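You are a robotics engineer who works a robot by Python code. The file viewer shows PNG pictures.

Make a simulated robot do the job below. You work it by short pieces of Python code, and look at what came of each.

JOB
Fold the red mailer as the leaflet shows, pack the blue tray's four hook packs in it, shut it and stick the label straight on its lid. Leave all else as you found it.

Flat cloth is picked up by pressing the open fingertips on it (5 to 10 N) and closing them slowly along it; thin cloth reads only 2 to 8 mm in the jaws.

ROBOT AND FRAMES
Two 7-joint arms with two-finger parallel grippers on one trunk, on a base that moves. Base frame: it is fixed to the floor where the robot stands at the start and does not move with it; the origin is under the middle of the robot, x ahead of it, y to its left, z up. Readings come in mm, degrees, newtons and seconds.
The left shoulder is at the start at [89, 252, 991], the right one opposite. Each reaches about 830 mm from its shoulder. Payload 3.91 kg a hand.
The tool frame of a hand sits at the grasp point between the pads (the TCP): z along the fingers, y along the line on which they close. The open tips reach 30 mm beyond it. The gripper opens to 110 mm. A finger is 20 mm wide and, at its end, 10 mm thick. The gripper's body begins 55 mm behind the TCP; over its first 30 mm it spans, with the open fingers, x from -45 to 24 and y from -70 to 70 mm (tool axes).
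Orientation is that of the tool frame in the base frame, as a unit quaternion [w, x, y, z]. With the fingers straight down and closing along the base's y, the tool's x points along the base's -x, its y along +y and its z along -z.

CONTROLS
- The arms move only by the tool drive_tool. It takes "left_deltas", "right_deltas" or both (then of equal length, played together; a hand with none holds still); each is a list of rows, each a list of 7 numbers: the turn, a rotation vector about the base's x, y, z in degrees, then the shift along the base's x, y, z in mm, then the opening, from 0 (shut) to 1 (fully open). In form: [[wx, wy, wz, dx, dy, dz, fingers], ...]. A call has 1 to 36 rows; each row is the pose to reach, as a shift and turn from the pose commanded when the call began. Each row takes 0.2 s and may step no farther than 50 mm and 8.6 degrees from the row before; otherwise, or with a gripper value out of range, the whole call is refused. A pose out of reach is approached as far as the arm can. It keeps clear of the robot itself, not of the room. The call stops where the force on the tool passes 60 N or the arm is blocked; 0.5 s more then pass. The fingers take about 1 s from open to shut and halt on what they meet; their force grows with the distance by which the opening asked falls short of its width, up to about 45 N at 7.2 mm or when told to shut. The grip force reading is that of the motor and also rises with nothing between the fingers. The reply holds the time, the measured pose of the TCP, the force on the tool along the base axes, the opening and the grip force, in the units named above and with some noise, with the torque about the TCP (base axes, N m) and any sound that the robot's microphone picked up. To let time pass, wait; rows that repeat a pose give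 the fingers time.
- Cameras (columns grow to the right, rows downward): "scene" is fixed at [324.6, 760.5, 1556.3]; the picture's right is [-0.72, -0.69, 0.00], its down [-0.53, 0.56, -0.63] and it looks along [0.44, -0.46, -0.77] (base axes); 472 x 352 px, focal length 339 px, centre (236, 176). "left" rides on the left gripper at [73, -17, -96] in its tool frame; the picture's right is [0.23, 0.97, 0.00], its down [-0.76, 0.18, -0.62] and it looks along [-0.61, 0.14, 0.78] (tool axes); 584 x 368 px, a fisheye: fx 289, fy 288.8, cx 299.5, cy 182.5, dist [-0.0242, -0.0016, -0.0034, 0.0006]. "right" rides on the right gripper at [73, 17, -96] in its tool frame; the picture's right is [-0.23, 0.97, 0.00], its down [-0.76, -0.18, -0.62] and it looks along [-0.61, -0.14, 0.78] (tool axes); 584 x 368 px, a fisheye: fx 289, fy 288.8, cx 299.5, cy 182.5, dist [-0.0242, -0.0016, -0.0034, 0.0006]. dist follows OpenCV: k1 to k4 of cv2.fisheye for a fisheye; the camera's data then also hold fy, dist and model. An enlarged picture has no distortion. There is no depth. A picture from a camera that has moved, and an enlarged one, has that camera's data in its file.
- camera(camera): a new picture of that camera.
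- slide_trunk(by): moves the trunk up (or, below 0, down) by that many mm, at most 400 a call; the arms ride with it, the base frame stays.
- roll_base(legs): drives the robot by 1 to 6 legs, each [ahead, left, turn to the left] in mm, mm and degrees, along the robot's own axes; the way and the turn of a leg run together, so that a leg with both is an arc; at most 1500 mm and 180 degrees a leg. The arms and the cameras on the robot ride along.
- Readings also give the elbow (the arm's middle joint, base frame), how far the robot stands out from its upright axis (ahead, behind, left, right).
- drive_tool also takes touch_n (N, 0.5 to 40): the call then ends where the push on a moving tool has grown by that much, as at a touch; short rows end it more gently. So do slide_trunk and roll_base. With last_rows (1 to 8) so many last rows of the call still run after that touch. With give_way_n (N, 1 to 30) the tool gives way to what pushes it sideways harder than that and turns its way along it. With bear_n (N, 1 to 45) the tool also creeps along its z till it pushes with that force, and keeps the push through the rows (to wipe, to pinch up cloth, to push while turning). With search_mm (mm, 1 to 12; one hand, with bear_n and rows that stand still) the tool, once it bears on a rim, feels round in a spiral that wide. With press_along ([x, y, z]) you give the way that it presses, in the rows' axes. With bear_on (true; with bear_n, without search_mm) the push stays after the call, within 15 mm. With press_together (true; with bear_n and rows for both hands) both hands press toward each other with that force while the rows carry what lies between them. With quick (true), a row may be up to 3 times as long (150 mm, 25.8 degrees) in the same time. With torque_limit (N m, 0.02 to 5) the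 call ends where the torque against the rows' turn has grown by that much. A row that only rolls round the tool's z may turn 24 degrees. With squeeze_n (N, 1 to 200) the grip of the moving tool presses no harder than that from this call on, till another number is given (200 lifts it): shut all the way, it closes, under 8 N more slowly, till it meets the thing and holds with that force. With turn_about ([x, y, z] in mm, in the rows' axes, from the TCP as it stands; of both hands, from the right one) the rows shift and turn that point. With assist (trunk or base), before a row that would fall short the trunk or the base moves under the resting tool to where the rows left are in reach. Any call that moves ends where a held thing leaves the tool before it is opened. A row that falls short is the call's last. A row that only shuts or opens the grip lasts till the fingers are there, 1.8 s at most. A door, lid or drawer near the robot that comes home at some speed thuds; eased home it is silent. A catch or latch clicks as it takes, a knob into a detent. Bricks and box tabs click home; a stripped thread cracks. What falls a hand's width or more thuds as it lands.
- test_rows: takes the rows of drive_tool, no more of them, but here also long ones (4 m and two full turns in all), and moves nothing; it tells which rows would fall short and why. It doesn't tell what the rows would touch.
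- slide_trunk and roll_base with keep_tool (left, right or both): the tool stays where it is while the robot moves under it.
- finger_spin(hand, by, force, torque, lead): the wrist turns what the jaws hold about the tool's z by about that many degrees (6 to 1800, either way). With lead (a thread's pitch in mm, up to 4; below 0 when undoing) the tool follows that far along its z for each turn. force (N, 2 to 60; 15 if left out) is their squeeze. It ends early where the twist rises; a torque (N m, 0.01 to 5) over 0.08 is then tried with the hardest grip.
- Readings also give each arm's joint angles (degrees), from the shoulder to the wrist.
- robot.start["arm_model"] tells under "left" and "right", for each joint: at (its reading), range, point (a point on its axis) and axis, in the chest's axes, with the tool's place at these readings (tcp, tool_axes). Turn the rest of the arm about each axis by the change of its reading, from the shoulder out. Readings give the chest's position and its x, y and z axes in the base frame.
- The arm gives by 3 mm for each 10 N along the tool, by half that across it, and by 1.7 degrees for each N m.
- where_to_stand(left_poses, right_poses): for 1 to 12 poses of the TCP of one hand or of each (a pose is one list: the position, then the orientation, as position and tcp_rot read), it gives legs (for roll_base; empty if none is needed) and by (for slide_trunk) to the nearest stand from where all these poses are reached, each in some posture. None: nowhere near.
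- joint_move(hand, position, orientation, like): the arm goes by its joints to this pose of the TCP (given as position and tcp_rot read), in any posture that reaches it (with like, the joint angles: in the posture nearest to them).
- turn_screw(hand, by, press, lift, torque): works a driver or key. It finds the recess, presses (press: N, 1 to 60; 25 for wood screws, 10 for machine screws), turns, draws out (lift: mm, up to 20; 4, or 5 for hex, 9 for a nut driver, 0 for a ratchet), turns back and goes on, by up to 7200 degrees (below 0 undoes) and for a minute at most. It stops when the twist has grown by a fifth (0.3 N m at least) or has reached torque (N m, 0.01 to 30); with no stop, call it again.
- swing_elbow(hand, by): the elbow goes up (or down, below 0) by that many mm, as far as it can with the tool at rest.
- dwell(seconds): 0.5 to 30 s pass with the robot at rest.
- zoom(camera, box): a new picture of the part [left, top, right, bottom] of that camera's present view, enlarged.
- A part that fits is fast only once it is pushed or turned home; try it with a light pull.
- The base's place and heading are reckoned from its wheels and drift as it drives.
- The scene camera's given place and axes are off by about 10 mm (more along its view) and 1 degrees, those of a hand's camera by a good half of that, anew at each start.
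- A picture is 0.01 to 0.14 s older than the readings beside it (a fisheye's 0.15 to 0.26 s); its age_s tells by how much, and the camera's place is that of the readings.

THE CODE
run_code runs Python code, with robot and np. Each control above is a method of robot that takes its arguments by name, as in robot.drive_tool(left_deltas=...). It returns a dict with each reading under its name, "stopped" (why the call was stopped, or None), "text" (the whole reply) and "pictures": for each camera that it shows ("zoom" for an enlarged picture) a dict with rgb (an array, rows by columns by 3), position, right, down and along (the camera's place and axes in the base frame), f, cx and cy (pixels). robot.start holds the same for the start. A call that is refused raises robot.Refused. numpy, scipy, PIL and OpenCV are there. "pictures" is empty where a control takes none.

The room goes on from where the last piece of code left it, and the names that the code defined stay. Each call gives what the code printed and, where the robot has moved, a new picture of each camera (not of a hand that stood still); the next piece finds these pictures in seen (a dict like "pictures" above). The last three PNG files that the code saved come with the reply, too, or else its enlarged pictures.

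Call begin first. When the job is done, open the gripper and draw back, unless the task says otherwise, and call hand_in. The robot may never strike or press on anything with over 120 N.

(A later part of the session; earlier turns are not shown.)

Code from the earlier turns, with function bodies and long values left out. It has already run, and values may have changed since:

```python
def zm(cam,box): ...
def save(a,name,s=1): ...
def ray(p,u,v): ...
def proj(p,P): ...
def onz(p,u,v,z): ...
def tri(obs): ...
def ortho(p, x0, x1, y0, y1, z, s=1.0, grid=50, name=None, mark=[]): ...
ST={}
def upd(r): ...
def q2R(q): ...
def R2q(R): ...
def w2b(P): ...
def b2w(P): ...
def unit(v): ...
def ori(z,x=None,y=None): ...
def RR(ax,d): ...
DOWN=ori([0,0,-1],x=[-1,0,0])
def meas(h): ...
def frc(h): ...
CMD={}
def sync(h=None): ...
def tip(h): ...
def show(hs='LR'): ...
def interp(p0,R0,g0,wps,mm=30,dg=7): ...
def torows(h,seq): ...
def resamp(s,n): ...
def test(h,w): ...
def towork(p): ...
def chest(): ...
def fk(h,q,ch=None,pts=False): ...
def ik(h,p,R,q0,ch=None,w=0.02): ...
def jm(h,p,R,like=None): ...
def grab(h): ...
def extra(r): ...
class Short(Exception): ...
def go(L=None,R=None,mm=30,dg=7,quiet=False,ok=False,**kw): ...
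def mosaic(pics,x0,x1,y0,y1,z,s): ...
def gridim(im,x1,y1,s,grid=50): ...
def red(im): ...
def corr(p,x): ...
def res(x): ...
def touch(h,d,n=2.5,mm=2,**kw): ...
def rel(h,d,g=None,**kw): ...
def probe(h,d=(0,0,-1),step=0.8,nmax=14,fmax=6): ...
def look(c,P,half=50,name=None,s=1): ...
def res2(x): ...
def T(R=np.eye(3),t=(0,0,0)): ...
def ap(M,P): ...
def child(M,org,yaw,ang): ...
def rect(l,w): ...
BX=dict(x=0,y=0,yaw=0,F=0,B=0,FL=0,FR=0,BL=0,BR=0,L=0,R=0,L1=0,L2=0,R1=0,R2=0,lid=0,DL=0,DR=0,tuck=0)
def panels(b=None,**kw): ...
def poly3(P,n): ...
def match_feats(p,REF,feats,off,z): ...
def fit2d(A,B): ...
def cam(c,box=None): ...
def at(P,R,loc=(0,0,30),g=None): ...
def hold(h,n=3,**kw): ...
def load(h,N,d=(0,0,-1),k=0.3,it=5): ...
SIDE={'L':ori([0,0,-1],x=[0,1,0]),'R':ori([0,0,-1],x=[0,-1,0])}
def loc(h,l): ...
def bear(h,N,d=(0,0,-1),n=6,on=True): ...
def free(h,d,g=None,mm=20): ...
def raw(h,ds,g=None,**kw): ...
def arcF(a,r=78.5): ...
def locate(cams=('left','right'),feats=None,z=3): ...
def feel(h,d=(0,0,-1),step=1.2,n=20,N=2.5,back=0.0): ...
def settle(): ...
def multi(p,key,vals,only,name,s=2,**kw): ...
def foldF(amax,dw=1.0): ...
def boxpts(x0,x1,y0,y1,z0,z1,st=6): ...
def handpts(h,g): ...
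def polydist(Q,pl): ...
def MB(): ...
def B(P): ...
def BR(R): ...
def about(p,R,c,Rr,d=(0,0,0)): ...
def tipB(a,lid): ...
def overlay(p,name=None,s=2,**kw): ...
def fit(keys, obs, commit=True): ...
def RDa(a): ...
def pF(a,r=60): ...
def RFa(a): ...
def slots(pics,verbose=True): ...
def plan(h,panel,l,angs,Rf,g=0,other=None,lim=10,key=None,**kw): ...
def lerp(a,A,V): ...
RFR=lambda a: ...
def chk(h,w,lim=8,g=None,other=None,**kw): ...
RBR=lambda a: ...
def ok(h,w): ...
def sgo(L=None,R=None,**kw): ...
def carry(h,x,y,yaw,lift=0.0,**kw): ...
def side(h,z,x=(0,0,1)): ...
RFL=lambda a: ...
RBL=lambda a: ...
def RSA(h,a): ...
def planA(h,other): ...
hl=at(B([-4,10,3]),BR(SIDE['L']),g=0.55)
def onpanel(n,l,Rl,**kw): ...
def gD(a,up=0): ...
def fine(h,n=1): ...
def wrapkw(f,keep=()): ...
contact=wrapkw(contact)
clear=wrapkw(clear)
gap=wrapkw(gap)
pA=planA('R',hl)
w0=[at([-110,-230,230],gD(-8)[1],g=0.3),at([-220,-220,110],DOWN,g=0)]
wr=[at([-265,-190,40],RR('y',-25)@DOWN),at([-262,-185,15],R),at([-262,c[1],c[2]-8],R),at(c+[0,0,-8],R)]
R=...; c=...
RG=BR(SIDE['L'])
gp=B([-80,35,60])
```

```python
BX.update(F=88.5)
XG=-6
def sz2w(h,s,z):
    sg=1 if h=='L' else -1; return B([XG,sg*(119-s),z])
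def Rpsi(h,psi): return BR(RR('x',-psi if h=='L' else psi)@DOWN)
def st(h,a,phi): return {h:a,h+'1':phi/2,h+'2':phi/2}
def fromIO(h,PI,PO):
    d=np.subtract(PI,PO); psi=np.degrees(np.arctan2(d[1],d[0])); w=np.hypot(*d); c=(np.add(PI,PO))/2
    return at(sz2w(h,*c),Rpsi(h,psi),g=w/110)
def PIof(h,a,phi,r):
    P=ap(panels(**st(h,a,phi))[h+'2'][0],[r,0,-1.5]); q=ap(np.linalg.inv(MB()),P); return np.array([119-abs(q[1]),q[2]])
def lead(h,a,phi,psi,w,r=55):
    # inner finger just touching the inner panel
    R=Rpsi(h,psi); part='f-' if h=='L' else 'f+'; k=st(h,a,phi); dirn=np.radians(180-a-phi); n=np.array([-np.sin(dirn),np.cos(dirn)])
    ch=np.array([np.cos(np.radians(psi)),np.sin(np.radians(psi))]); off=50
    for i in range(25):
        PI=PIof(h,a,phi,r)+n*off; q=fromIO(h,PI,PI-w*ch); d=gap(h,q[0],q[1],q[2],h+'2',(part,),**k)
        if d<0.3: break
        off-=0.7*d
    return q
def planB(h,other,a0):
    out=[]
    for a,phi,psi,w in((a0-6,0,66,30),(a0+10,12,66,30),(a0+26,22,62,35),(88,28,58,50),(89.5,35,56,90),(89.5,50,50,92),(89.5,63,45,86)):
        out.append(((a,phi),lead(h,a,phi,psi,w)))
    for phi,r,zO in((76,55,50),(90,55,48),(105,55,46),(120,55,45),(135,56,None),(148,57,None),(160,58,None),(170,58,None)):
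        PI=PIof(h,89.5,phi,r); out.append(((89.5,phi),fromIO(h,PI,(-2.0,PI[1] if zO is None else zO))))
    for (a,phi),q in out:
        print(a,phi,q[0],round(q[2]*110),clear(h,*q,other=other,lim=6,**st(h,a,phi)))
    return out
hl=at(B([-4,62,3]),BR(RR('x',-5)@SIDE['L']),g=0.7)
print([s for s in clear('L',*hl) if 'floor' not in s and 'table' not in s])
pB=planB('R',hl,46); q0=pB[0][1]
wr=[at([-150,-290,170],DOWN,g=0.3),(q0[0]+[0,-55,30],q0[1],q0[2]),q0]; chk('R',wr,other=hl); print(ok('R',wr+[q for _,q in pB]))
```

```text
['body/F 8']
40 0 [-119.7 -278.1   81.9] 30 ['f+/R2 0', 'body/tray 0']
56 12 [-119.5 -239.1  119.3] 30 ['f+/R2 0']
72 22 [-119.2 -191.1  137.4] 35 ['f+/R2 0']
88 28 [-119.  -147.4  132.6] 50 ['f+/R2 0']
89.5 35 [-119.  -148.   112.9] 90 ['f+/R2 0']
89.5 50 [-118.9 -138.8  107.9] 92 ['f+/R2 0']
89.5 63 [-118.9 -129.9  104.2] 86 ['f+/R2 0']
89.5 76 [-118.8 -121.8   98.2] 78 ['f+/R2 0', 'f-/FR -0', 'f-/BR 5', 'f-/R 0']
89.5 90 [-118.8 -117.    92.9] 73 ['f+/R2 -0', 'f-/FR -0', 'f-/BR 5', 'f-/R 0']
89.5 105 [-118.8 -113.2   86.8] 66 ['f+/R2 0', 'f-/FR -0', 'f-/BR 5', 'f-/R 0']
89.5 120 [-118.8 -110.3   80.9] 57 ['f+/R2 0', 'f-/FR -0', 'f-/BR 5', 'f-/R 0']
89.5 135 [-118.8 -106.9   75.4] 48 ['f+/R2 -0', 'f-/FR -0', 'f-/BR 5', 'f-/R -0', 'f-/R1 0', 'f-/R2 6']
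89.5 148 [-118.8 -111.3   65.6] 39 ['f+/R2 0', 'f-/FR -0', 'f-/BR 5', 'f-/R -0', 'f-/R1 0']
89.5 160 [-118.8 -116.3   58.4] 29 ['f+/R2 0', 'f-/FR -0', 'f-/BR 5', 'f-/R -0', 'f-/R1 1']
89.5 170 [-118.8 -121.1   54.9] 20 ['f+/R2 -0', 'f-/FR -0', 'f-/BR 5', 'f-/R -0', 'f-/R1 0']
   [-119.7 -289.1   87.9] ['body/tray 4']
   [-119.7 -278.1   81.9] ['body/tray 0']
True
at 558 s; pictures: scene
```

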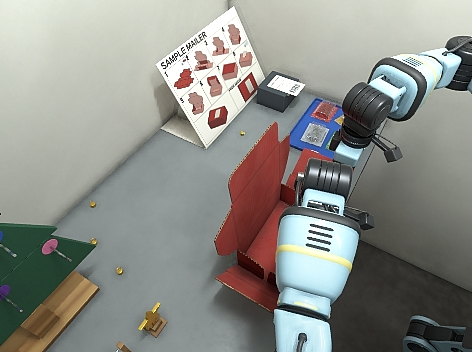

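```python
pB[0]=((43,0),lead('R',43,0,57,20,r=66)); q0=pB[0][1]; print(clear('R',*q0,lim=15))
wr=[at([-150,-290,170],DOWN,g=0.2),(q0[0]+[0,-45,35],q0[1],q0[2]),(q0[0]+[0,-18,8],q0[1],q0[2]),q0]; chk('R',wr,other=hl,lim=4)
sgo(R=wr[:1],quiet=True)
sgo(L=[at(B([-10,62,120]),hl[1],g=0.7),at(B([-4,62,100]),hl[1]),at(B([-4,62,9]),hl[1])],quiet=True); bear('L',22,n=8)
sgo(R=wr[1:3],quiet=True,squeeze_n=25); fine('R')
for k,q in pB[:6]:
    go(R=q,mm=8,dg=3,quiet=True); hold('R',2); print(k,frc('R'),ST['right_width'])
settle(); overlay(cam('right'),'a.png',**st('R',*k)); overlay(cam('left'),'b.png',**st('R',*k))
```

```text
['f+/R2 8']
L bear tip [-116.4   52.6    4.4] F [-0.1  3.3 22.4]
(43, 0) [ 0.3 -0.3  0.4] 20.3
(56, 12) [-0.3 -0.5 -1. ] 29.5
(72, 22) [ 0.4 -0.4  0.3] 34.8
(88, 28) [ 0.2 -1.9  0.1] 50.5
(89.5, 35) [ 0.5 -0.9  2.1] 90.1
(89.5, 50) [ 0.9 -0.7  2.3] 92.0
at 582 s; pictures: scene, right, left, a.png, b.png
```

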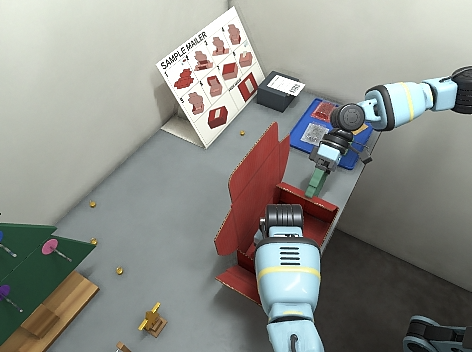

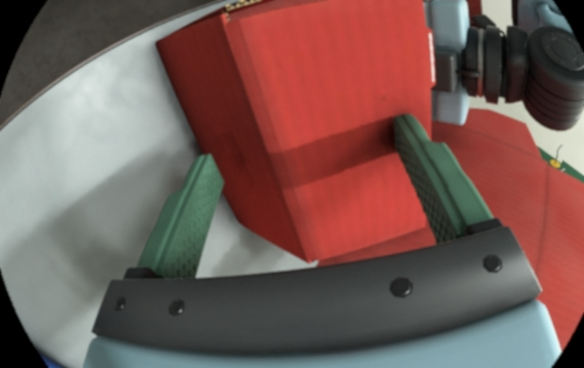

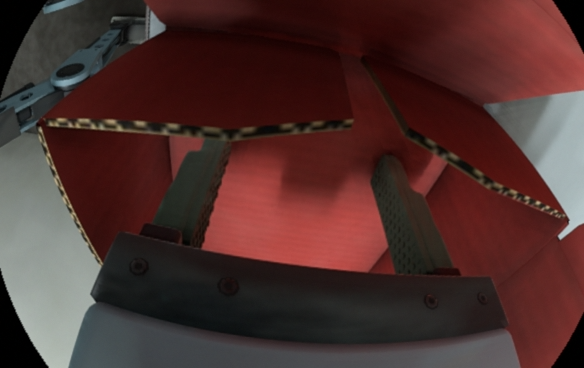

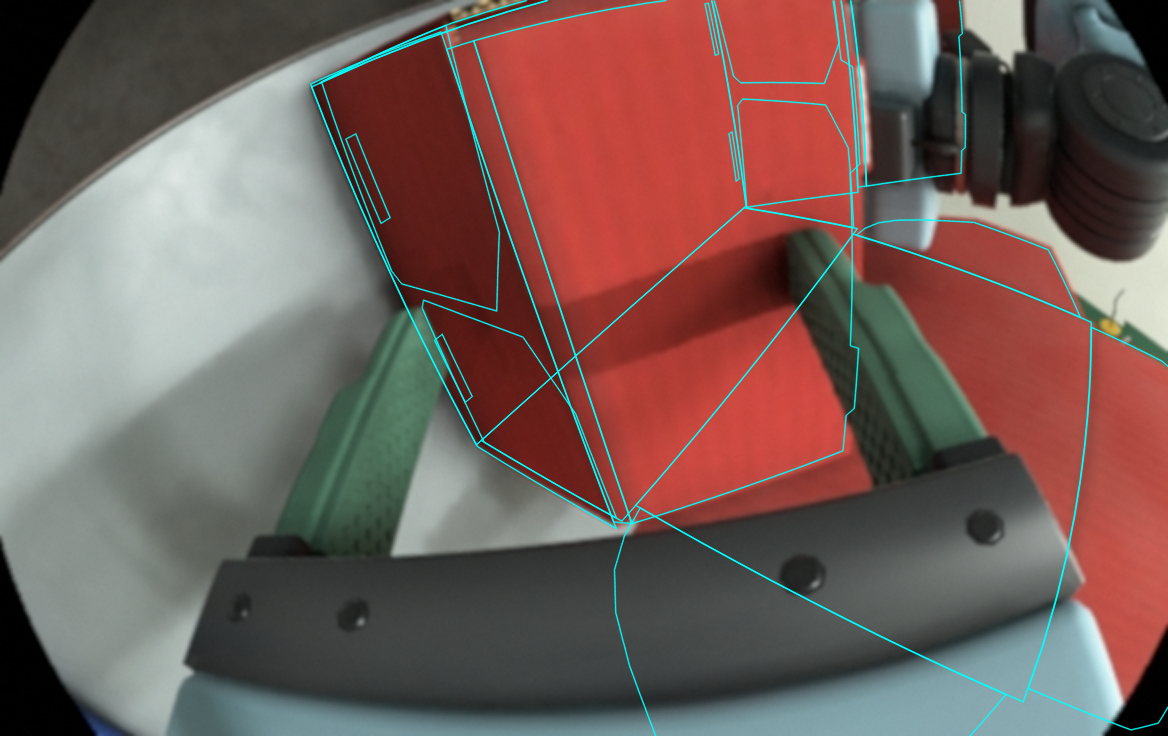

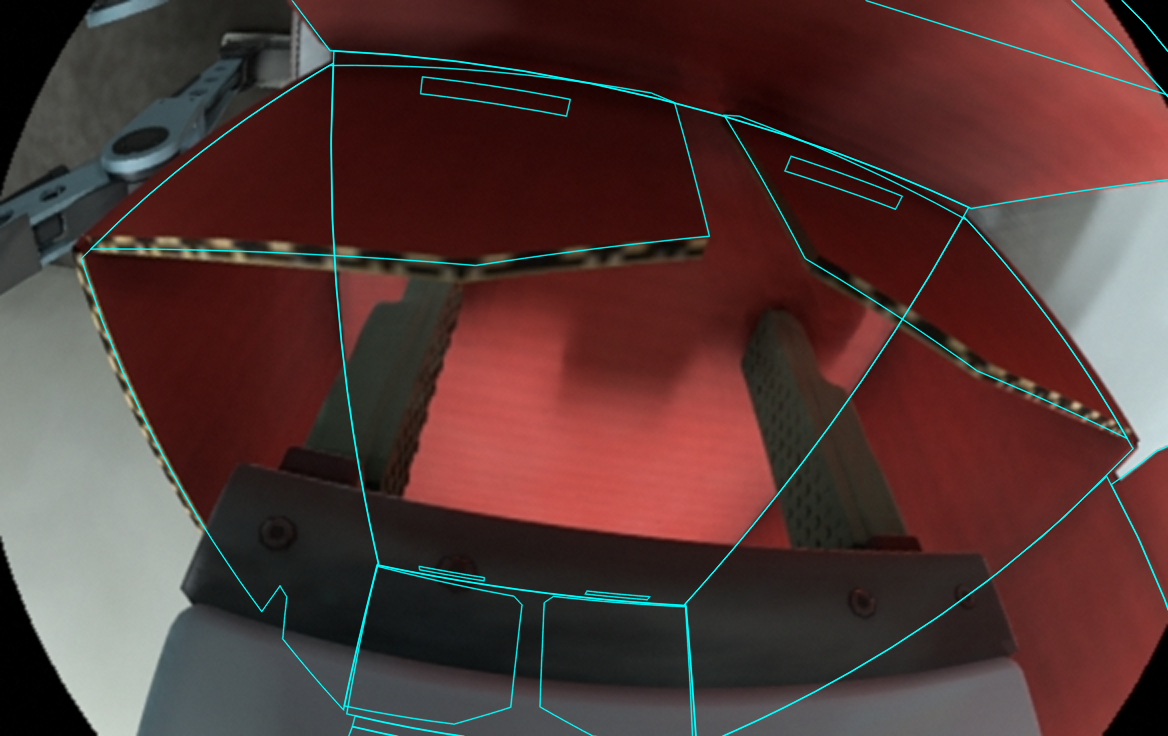

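```python
for k,q in pB[6:12]:
    go(R=q,mm=6,dg=3,quiet=True); hold('R',2); print(k,frc('R'),ST['right_width'],ST['right_finger_force'])
settle(); overlay(cam('right'),'a.png',**st('R',*k)); overlay(look('scene',B([0,-100,50]),35),'b.png',**st('R',*k))
```

```text
(89.5, 63) [ 0.3 -0.8  0.7] 86.2 0.2
(89.5, 76) [-0.1 -2.1  2. ] 77.9 0.1
(89.5, 90) [-0.5 -0.6  2. ] 72.4 0.1
(89.5, 105) [-0.6  1.   0.3] 65.9 1.8
(89.5, 120) [-0.3 -0.   2.9] 56.7 0.0
(89.5, 135) [-1.9 -0.5  2.5] 48.8 1.4
at 592 s; pictures: scene, right, a.png, b.png
```

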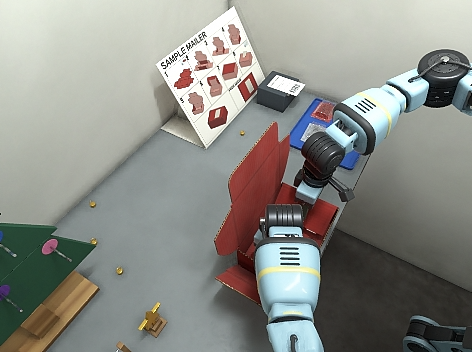

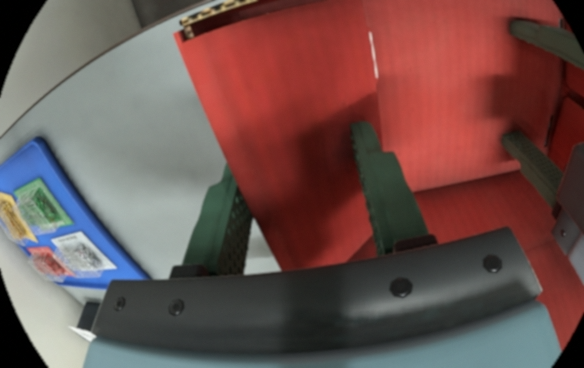

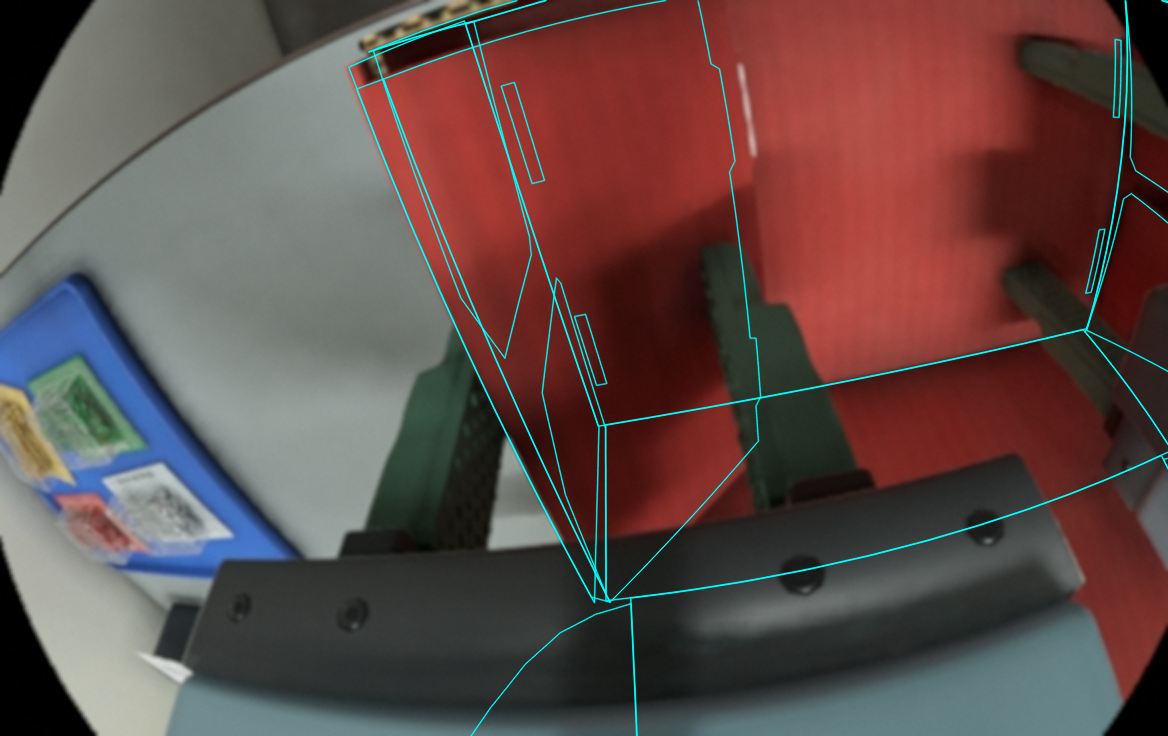

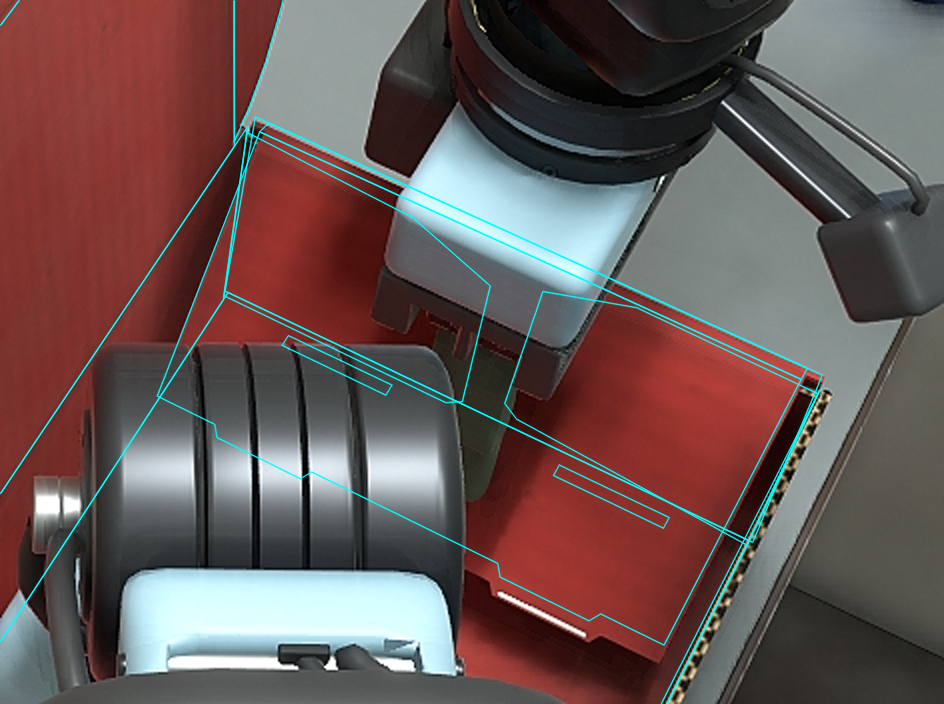

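```python
for k,q in pB[12:]:
    go(R=q,mm=4,dg=3,quiet=True); hold('R',2); print(k,frc('R'),ST['right_width'],ST['right_finger_force'])
settle(); overlay(look('scene',B([0,-100,40]),30),'a.png',**st('R',*k),only=['floor','slot2','slot3'])
q=fromIO('R',(11.5,22),(-1.8,22)); go(R=q,mm=2,quiet=True); hold('R',3); print(frc('R'),ST['right_width'],ST['right_finger_force'])
settle(); overlay(look('scene',B([0,-100,40]),30),'b.png',only=['floor'])
```

```text
(89.5, 148) [-0.8 -1.6  5. ] 39.2 2.1
(89.5, 160) [-0.6 -1.3  1.9] 29.3 1.7
(89.5, 170) [-1.  -1.3  9.8] 23.4 19.2
[-3.   1.6 14.4] 21.6 25.1
at 600 s; pictures: scene, right, a.png, b.png
```

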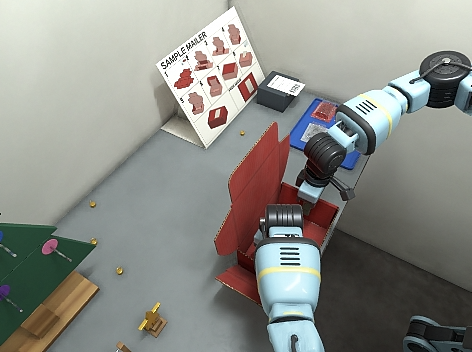

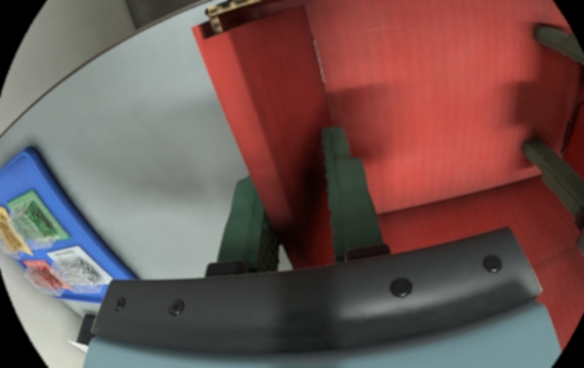

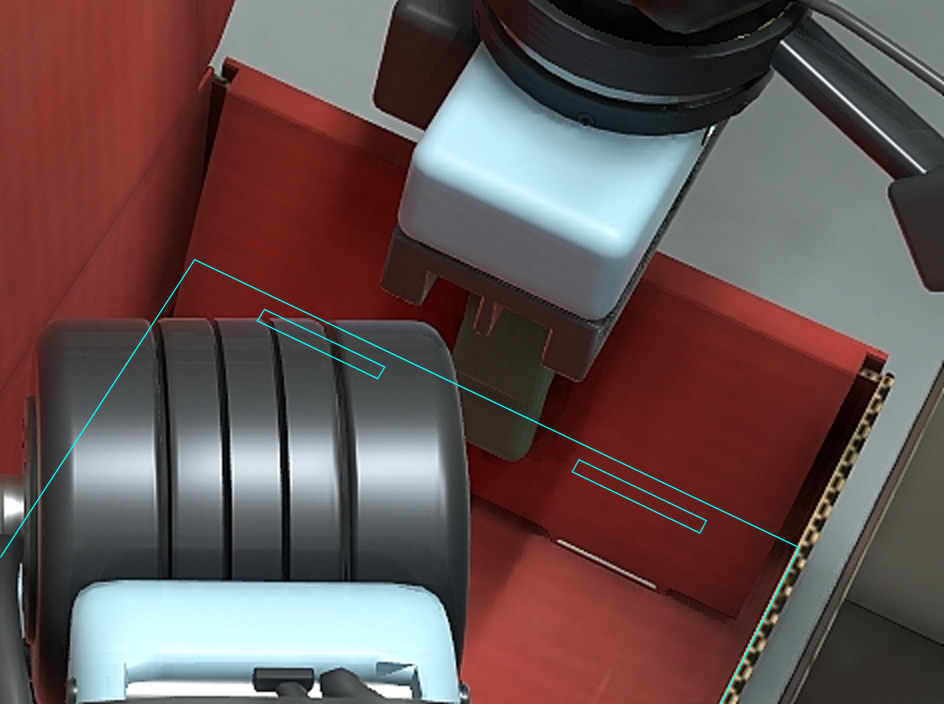

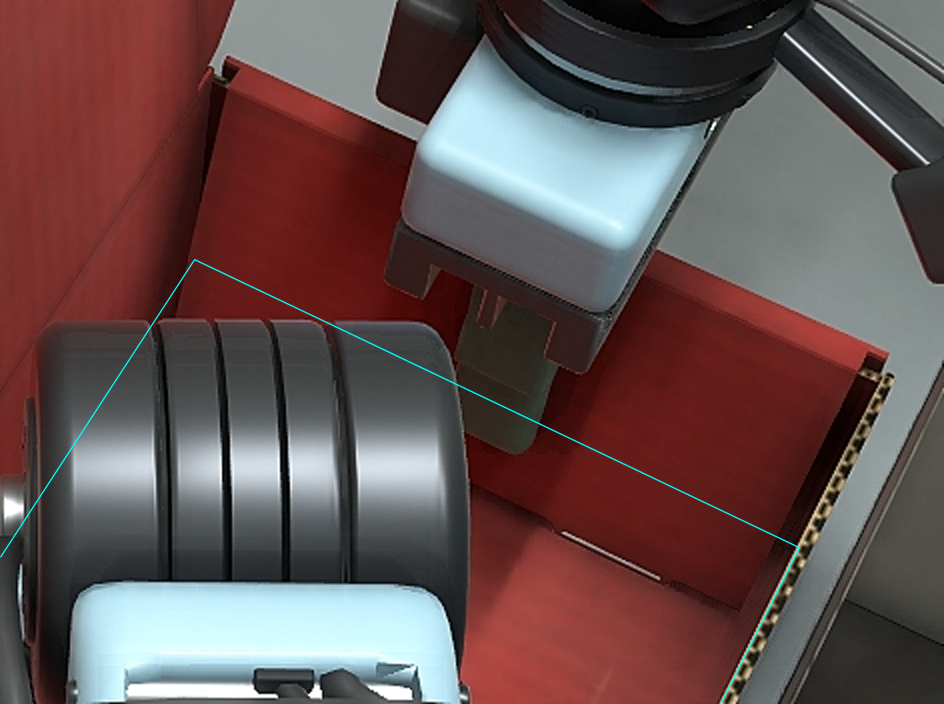

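```python
for i in range(8):
    rel('R',[0,0,1.5],quiet=True); hold('R',2); f=frc('R'); print(tip('R'),f,ST['right_width'],ST['right_finger_force'])
    if ST['right_width']<14.5 or f[2]<-4: break
settle(); overlay(look('scene',B([0,-100,40]),30),'b.png',only=['floor'])
```

```text
[-119.  -117.5   27.5] [-1.6  1.8 12.1] 21.2 23.8
[-119.1 -117.6   27.5] [-1.7  2.7  7.2] 20.9 22.7
[-119.5 -119.    29. ] [-1.2  3.9  5.4] 20.9 22.1
[-119.5 -119.1   29. ] [1.3 2.5 2.2] 20.9 22.4
[-119.5 -119.2   29.1] [ 2.6  3.1 -0.4] 20.9 21.4
[-119.1 -121.    28.8] [-0.2  2.2 -3.6] 17.8 22.0
[-119.6 -121.3   31.1] [-0.3  0.1 -3.1] 15.8 16.1
[-119.5 -122.4   32.1] [-0.3 -0.4 -4.4] 15.3 14.5
at 609 s; pictures: scene, right, b.png
```

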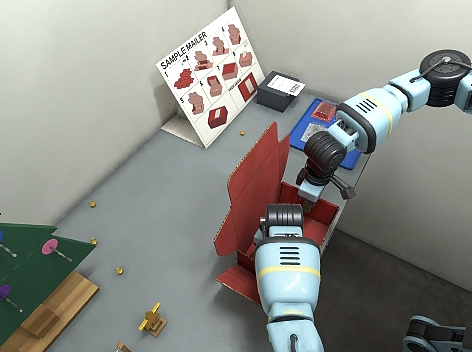

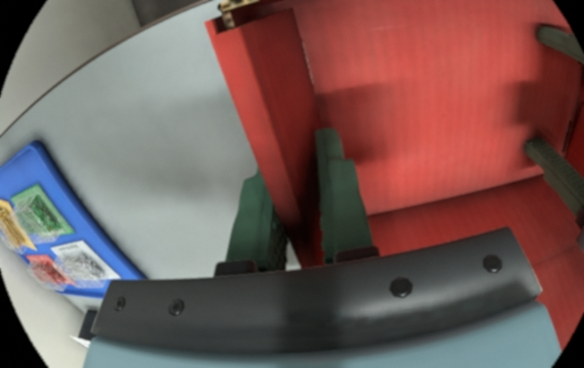

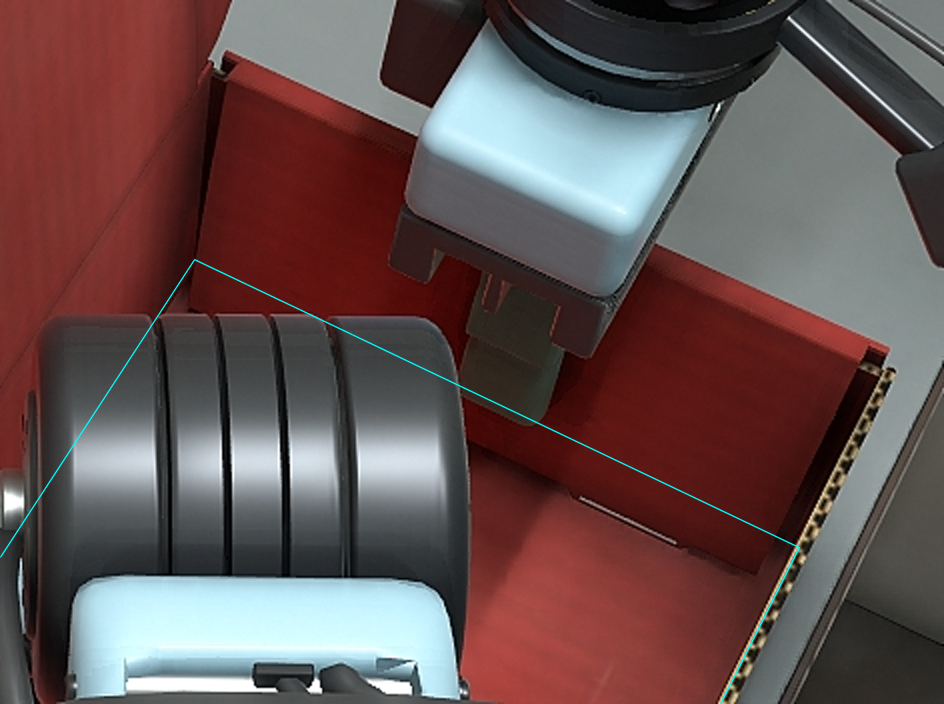

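```python
for w_ in(11,9,6):
    p,R=CMD['R']; p=p+[0,-0.7,-0.4]; go(R=[(p,R,w_/110)]*4,quiet=True,squeeze_n=30); print(w_,tip('R'),frc('R'),ST['right_width'],ST['right_finger_force'])
settle(); overlay(look('scene',B([0,-100,40]),30),'b.png',only=['floor']); look('right',B([-45,-110,10]),40,'a.png',1.5)
```

```text
11 [-118.6 -123.1   33.6] [ 1.8  0.  -3.1] 13.6 19.2
9 [-117.9 -123.4   31.5] [-1.3 -0.8 -3.3] 11.6 18.9
6 [-119.4 -124.4   31.4] [ 1.  -0.8 -3.1] 9.2 22.2
at 612 s; pictures: scene, right, b.png, a.png
```

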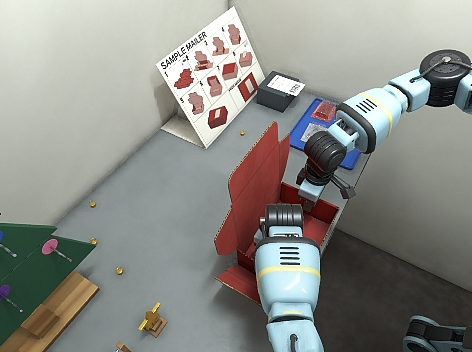

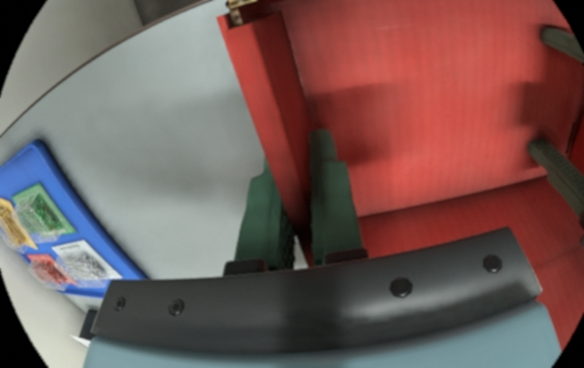

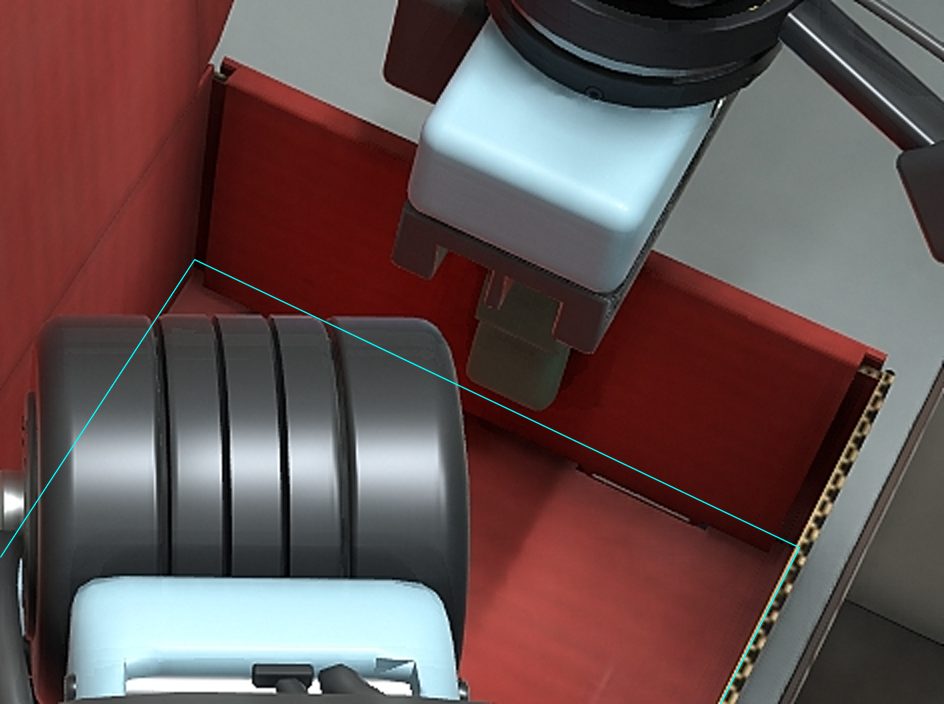

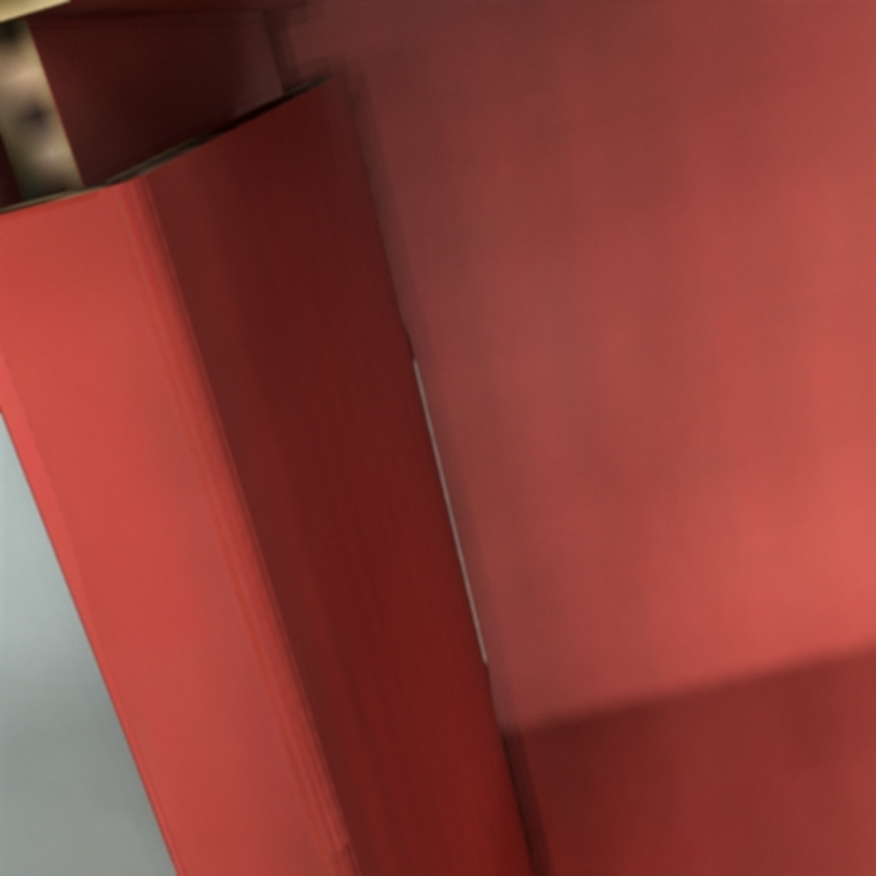

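```python
p,R=CMD['R']; go(R=[(p+[0,-0.5,-1],R,0)]*5,quiet=True,squeeze_n=40); print(tip('R'),frc('R'),ST['right_width'],ST['right_finger_force'])
for i in range(4):
    rel('R',[0,0,-1.2],quiet=True); hold('R',2); f=frc('R'); print(tip('R'),f,ST['right_width'],ST['right_finger_force'])
    if f[2]>5: break
settle(); overlay(look('scene',B([-40,-110,15]),15),'b.png',only=['slot3']); look('right',B([-45,-110,10]),40,'a.png',1.5)
```

```text
[-119.5 -125.4   30.7] [ 1.6 -2.3 -3. ] 8.6 45.3
[-119.5 -125.4   30.7] [ 0.2 -1.5  0.6] 8.6 44.4
[-119.5 -125.3   30.7] [ 1.5 -2.1  1.9] 8.6 45.7
[-119.5 -125.3   30.7] [-0.1 -4.4  7. ] 8.6 45.1
at 616 s; pictures: scene, b.png, a.png
```

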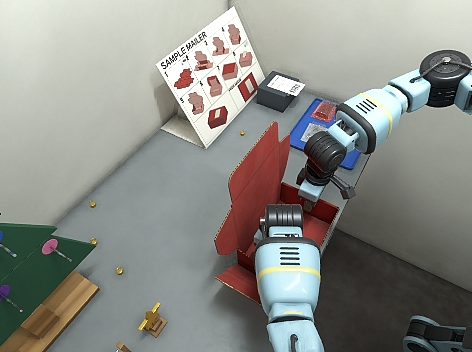

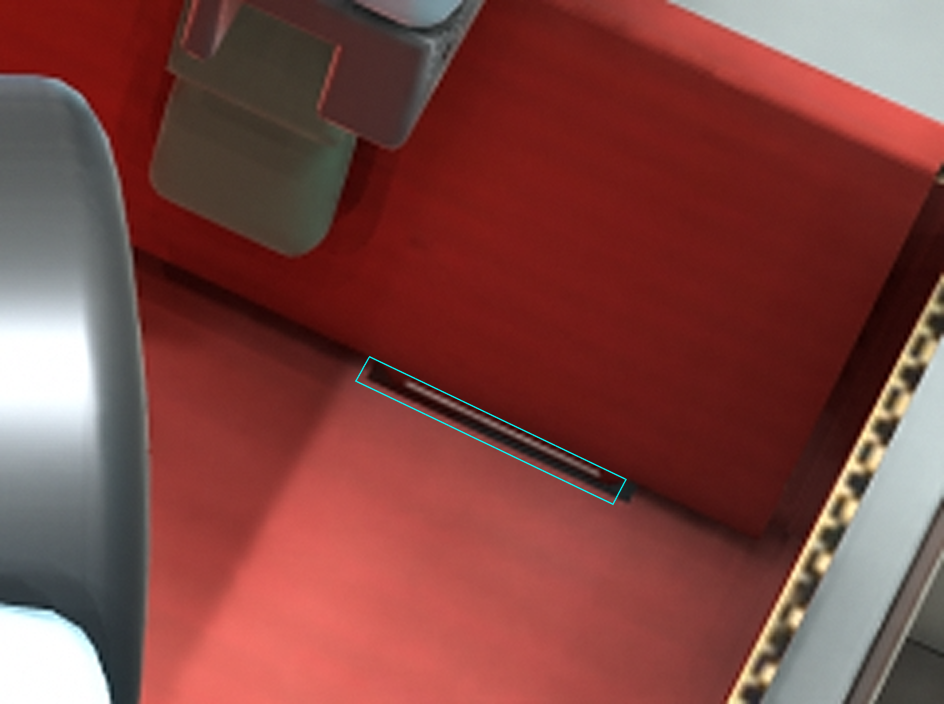

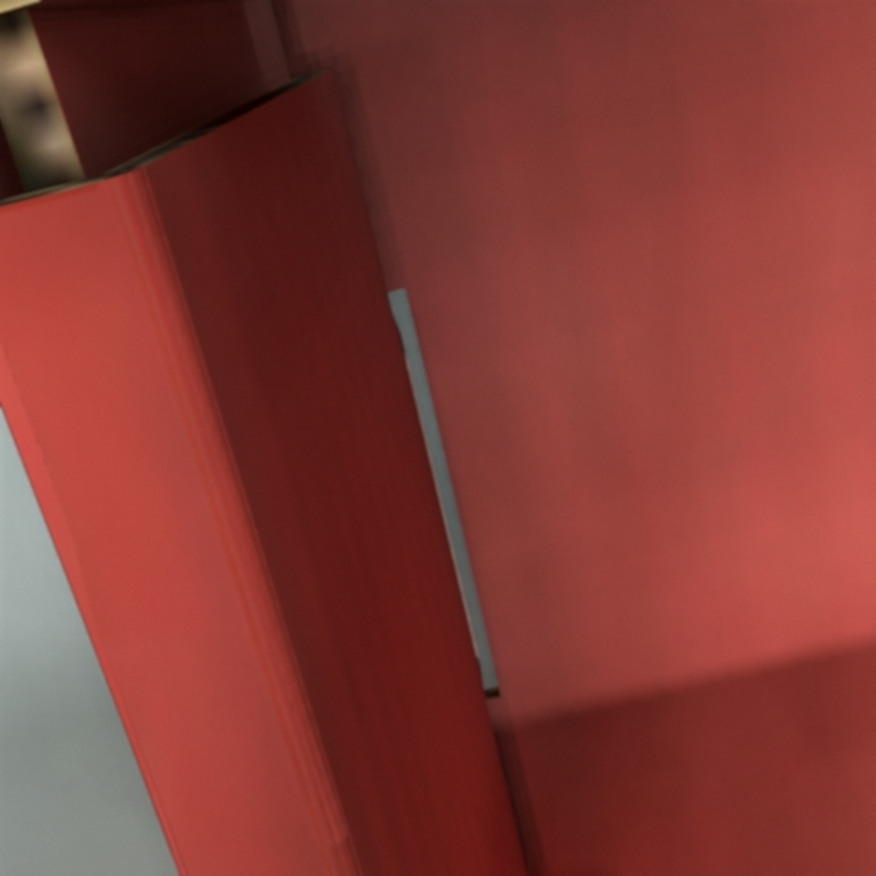

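```python
print([k for k in ST]); 
rel('R',[0,0,2],quiet=True)
p,R=CMD['R']
for w_ in(12,16,24):
    r=go(R=[(p,R,w_/110)]*4,quiet=True); print(w_,frc('R'),ST['right_width'],ST['right_finger_force'])
print(r['text'])
settle(); overlay(look('scene',B([-40,-110,15]),15),'b.png',only=[]); look('right',B([-45,-110,10]),40,'a.png',1.5)
```

```text
['stopped', 'time', 'left_position', 'left_tcp_rot', 'left_force', 'left_wrist_torque', 'left_width', 'left_finger_force', 'left_joint angles', 'left_elbow', 'right_position', 'right_tcp_rot', 'right_force', 'right_wrist_torque', 'right_width', 'right_finger_force', 'right_joint angles', 'right_elbow', 'trunk travel left (down, up)', 'robot x, y, heading', 'stands out', 'chest position', 'chest axes', "right joints allow a turn about the tool's z of", "left joints allow a turn about the tool's z of", 'left hand out of reach, approached as far as the arm can', 'taken', 'right hand out of reach, approached as far as the arm can', 'stopped in row 12 (right hand)', 'left_mean force', 'right_mean force', 'stopped in row 11 (right hand)', 'stopped in row 9 (left hand)', 'stopped in row 8 (right hand)', 'stopped in row 9 (right hand)', 'left_still pressing with', 'right_still pressing with']
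12 [ 0.1 -0.5  0.4] 12.3 0.0
16 [ 0.1 -0.2 -0.2] 15.3 0.1
24 [ 0.   0.6 -0.3] 24.5 0.1
time: 620.3
left_position: [512.4, 414.4, 793.8]
left_tcp_rot: [0.032, 0.635, 0.772, -0.024]
left_force: [-2.5, 0.3, 21.2]
left_mean force: [-1.93, 0.78, 21.75]
left_still pressing with: 22
left_wrist_torque: [0.14, 0.26, -0.03]
left_width: 76.7
left_finger_force: 0.9
left_joint angles: [93.7, 16.4, -86.2, 77.4, 72.3, -79.0, -29.6]
left_elbow: [294.3, 644.8, 1028.6]
right_position: [544.2, 239.7, 819.3]
right_tcp_rot: [0.005, -0.1, 0.995, -0.002]
right_force: [-0.1, 0.6, -0.3]
right_mean force: [0.12, -0.03, 0.11]
right_wrist_torque: [0.01, -0.01, -0.03]
right_width: 24.5
right_finger_force: 0.1
right_joint angles: [109.8, 26.3, -106.1, 87.5, 84.9, -71.3, 63.5]
right_elbow: [442.2, -32.6, 1112.2]
right joints allow a turn about the tool's z of: [110.0, -230.0]
trunk travel left (down, up): [-413.0, 101.0]
robot x, y, heading: [0.4, 257.3, 12.1]
stands out: [590.0, 287.0, 385.0, 448.0]
chest position: [39.3, 265.1, 1157.7]
chest axes: [[0.8834, 0.1867, -0.4299], [-0.2067, 0.9784, 0.0], [0.4206, 0.0888, 0.9029]]
at 621 s; pictures: scene, right, b.png, a.png
```

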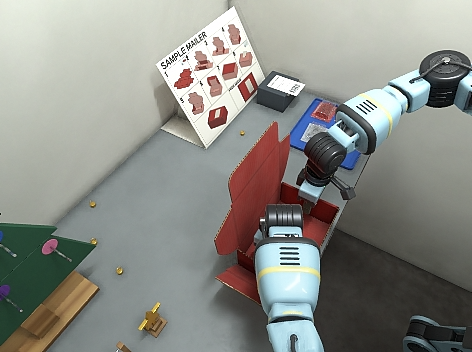

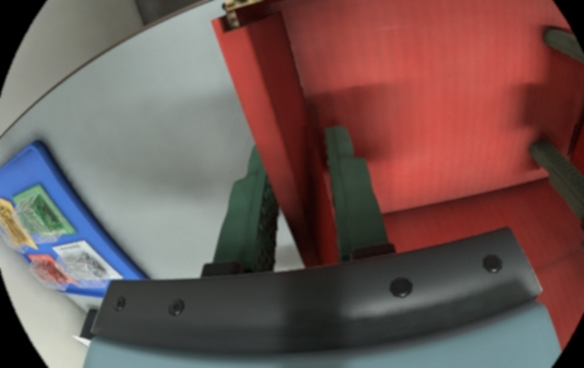

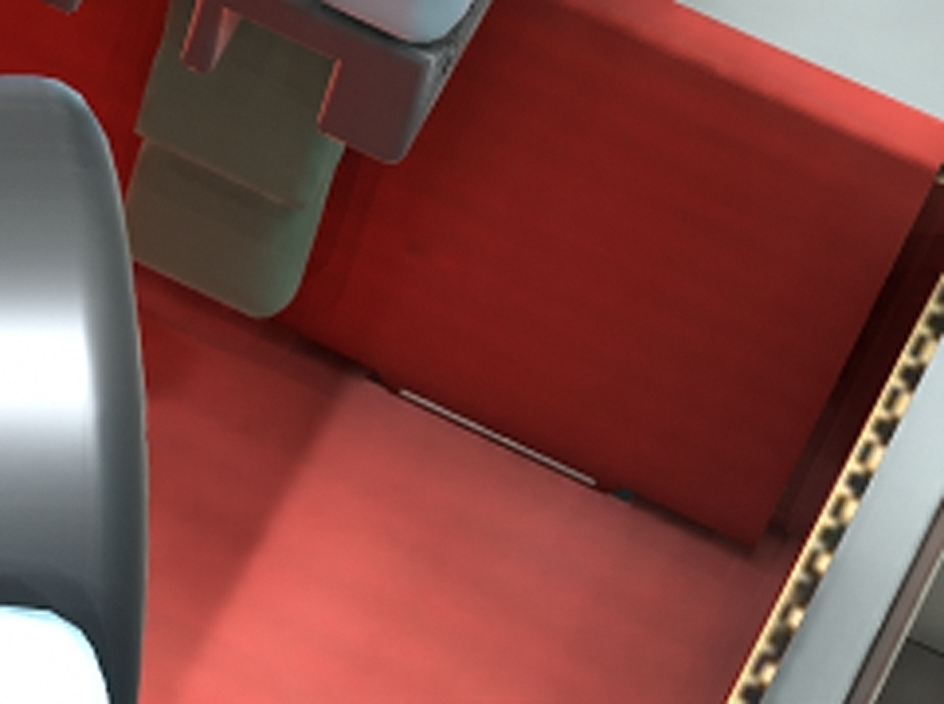

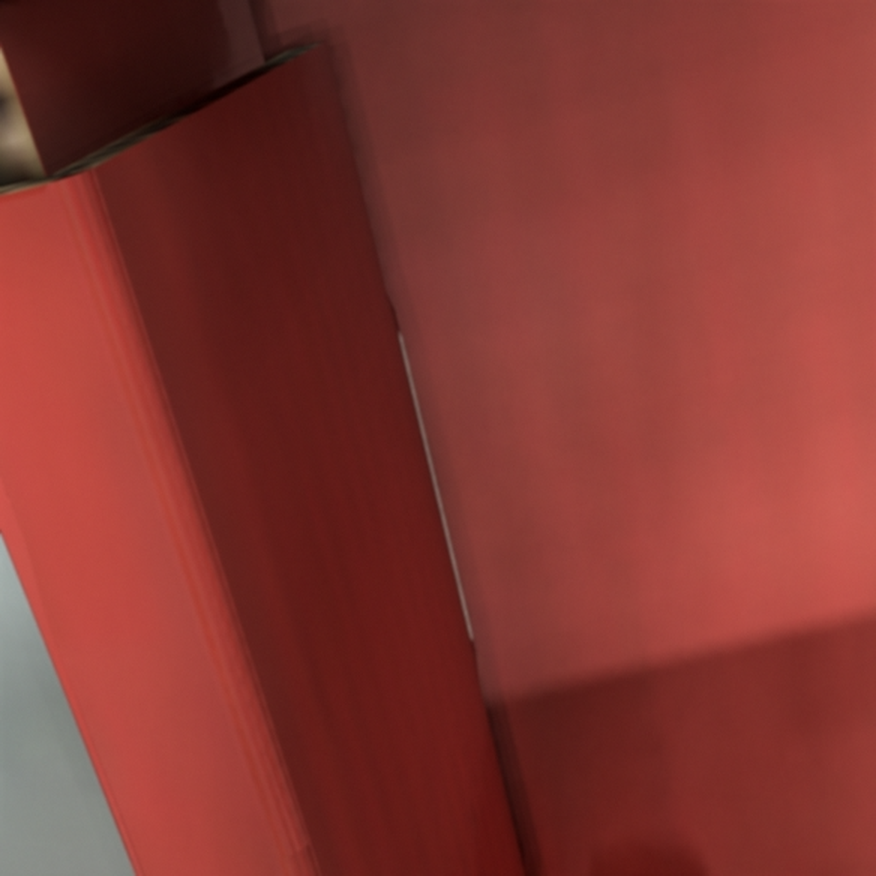

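```python
BX.update(R=89.5,R1=90,R2=90,FR=90,BR=90)
rel('R',[0,0,70],quiet=True); c=sz2w('R',3.5,92)
go(R=at(c+[0,0,8],Rpsi('R',0),g=0),quiet=True); hold('R',3); go(R=at(c,Rpsi('R',0)),quiet=True); fine('R')
for i in range(16):
    p,R=CMD['R']; r=go(R=[(p+[0,0,-1.5],R)]*3,quiet=True); f=frc('R'); print(tip('R'),f)
    if f[2]>14: break
settle(); overlay(look('scene',B([-40,-110,15]),15),'b.png',only=[]); look('right',B([-45,-110,10]),40,'a.png',1.5)
```

```text
[-120.6 -125.3   91.6] [ 0.3  0.  -0.2]
[-121.5 -124.5   89.1] [-0.  -0.1 -0.2]
[-120.3 -126.7   87.7] [-0.2  0.1  0.8]
[-119.5 -125.6   85.6] [0.2 0.5 0.2]
[-120.6 -124.9   84.6] [0.5 1.1 0.5]
[-119.5 -125.1   83.6] [-0.6  0.4  0.7]
[-119.4 -125.    83.3] [ 0.3 -0.5  5. ]
[-119.4 -125.1   83.2] [-0.3 -1.7  6.6]
[-119.5 -125.1   83.1] [-0.7 -1.6  9.4]
[-119.5 -125.    83.1] [-2.4 -1.2 13.1]
[-118.9 -124.6   83.4] [-2.1 -1.2 14.5]
at 633 s; pictures: scene, right, b.png, a.png
```

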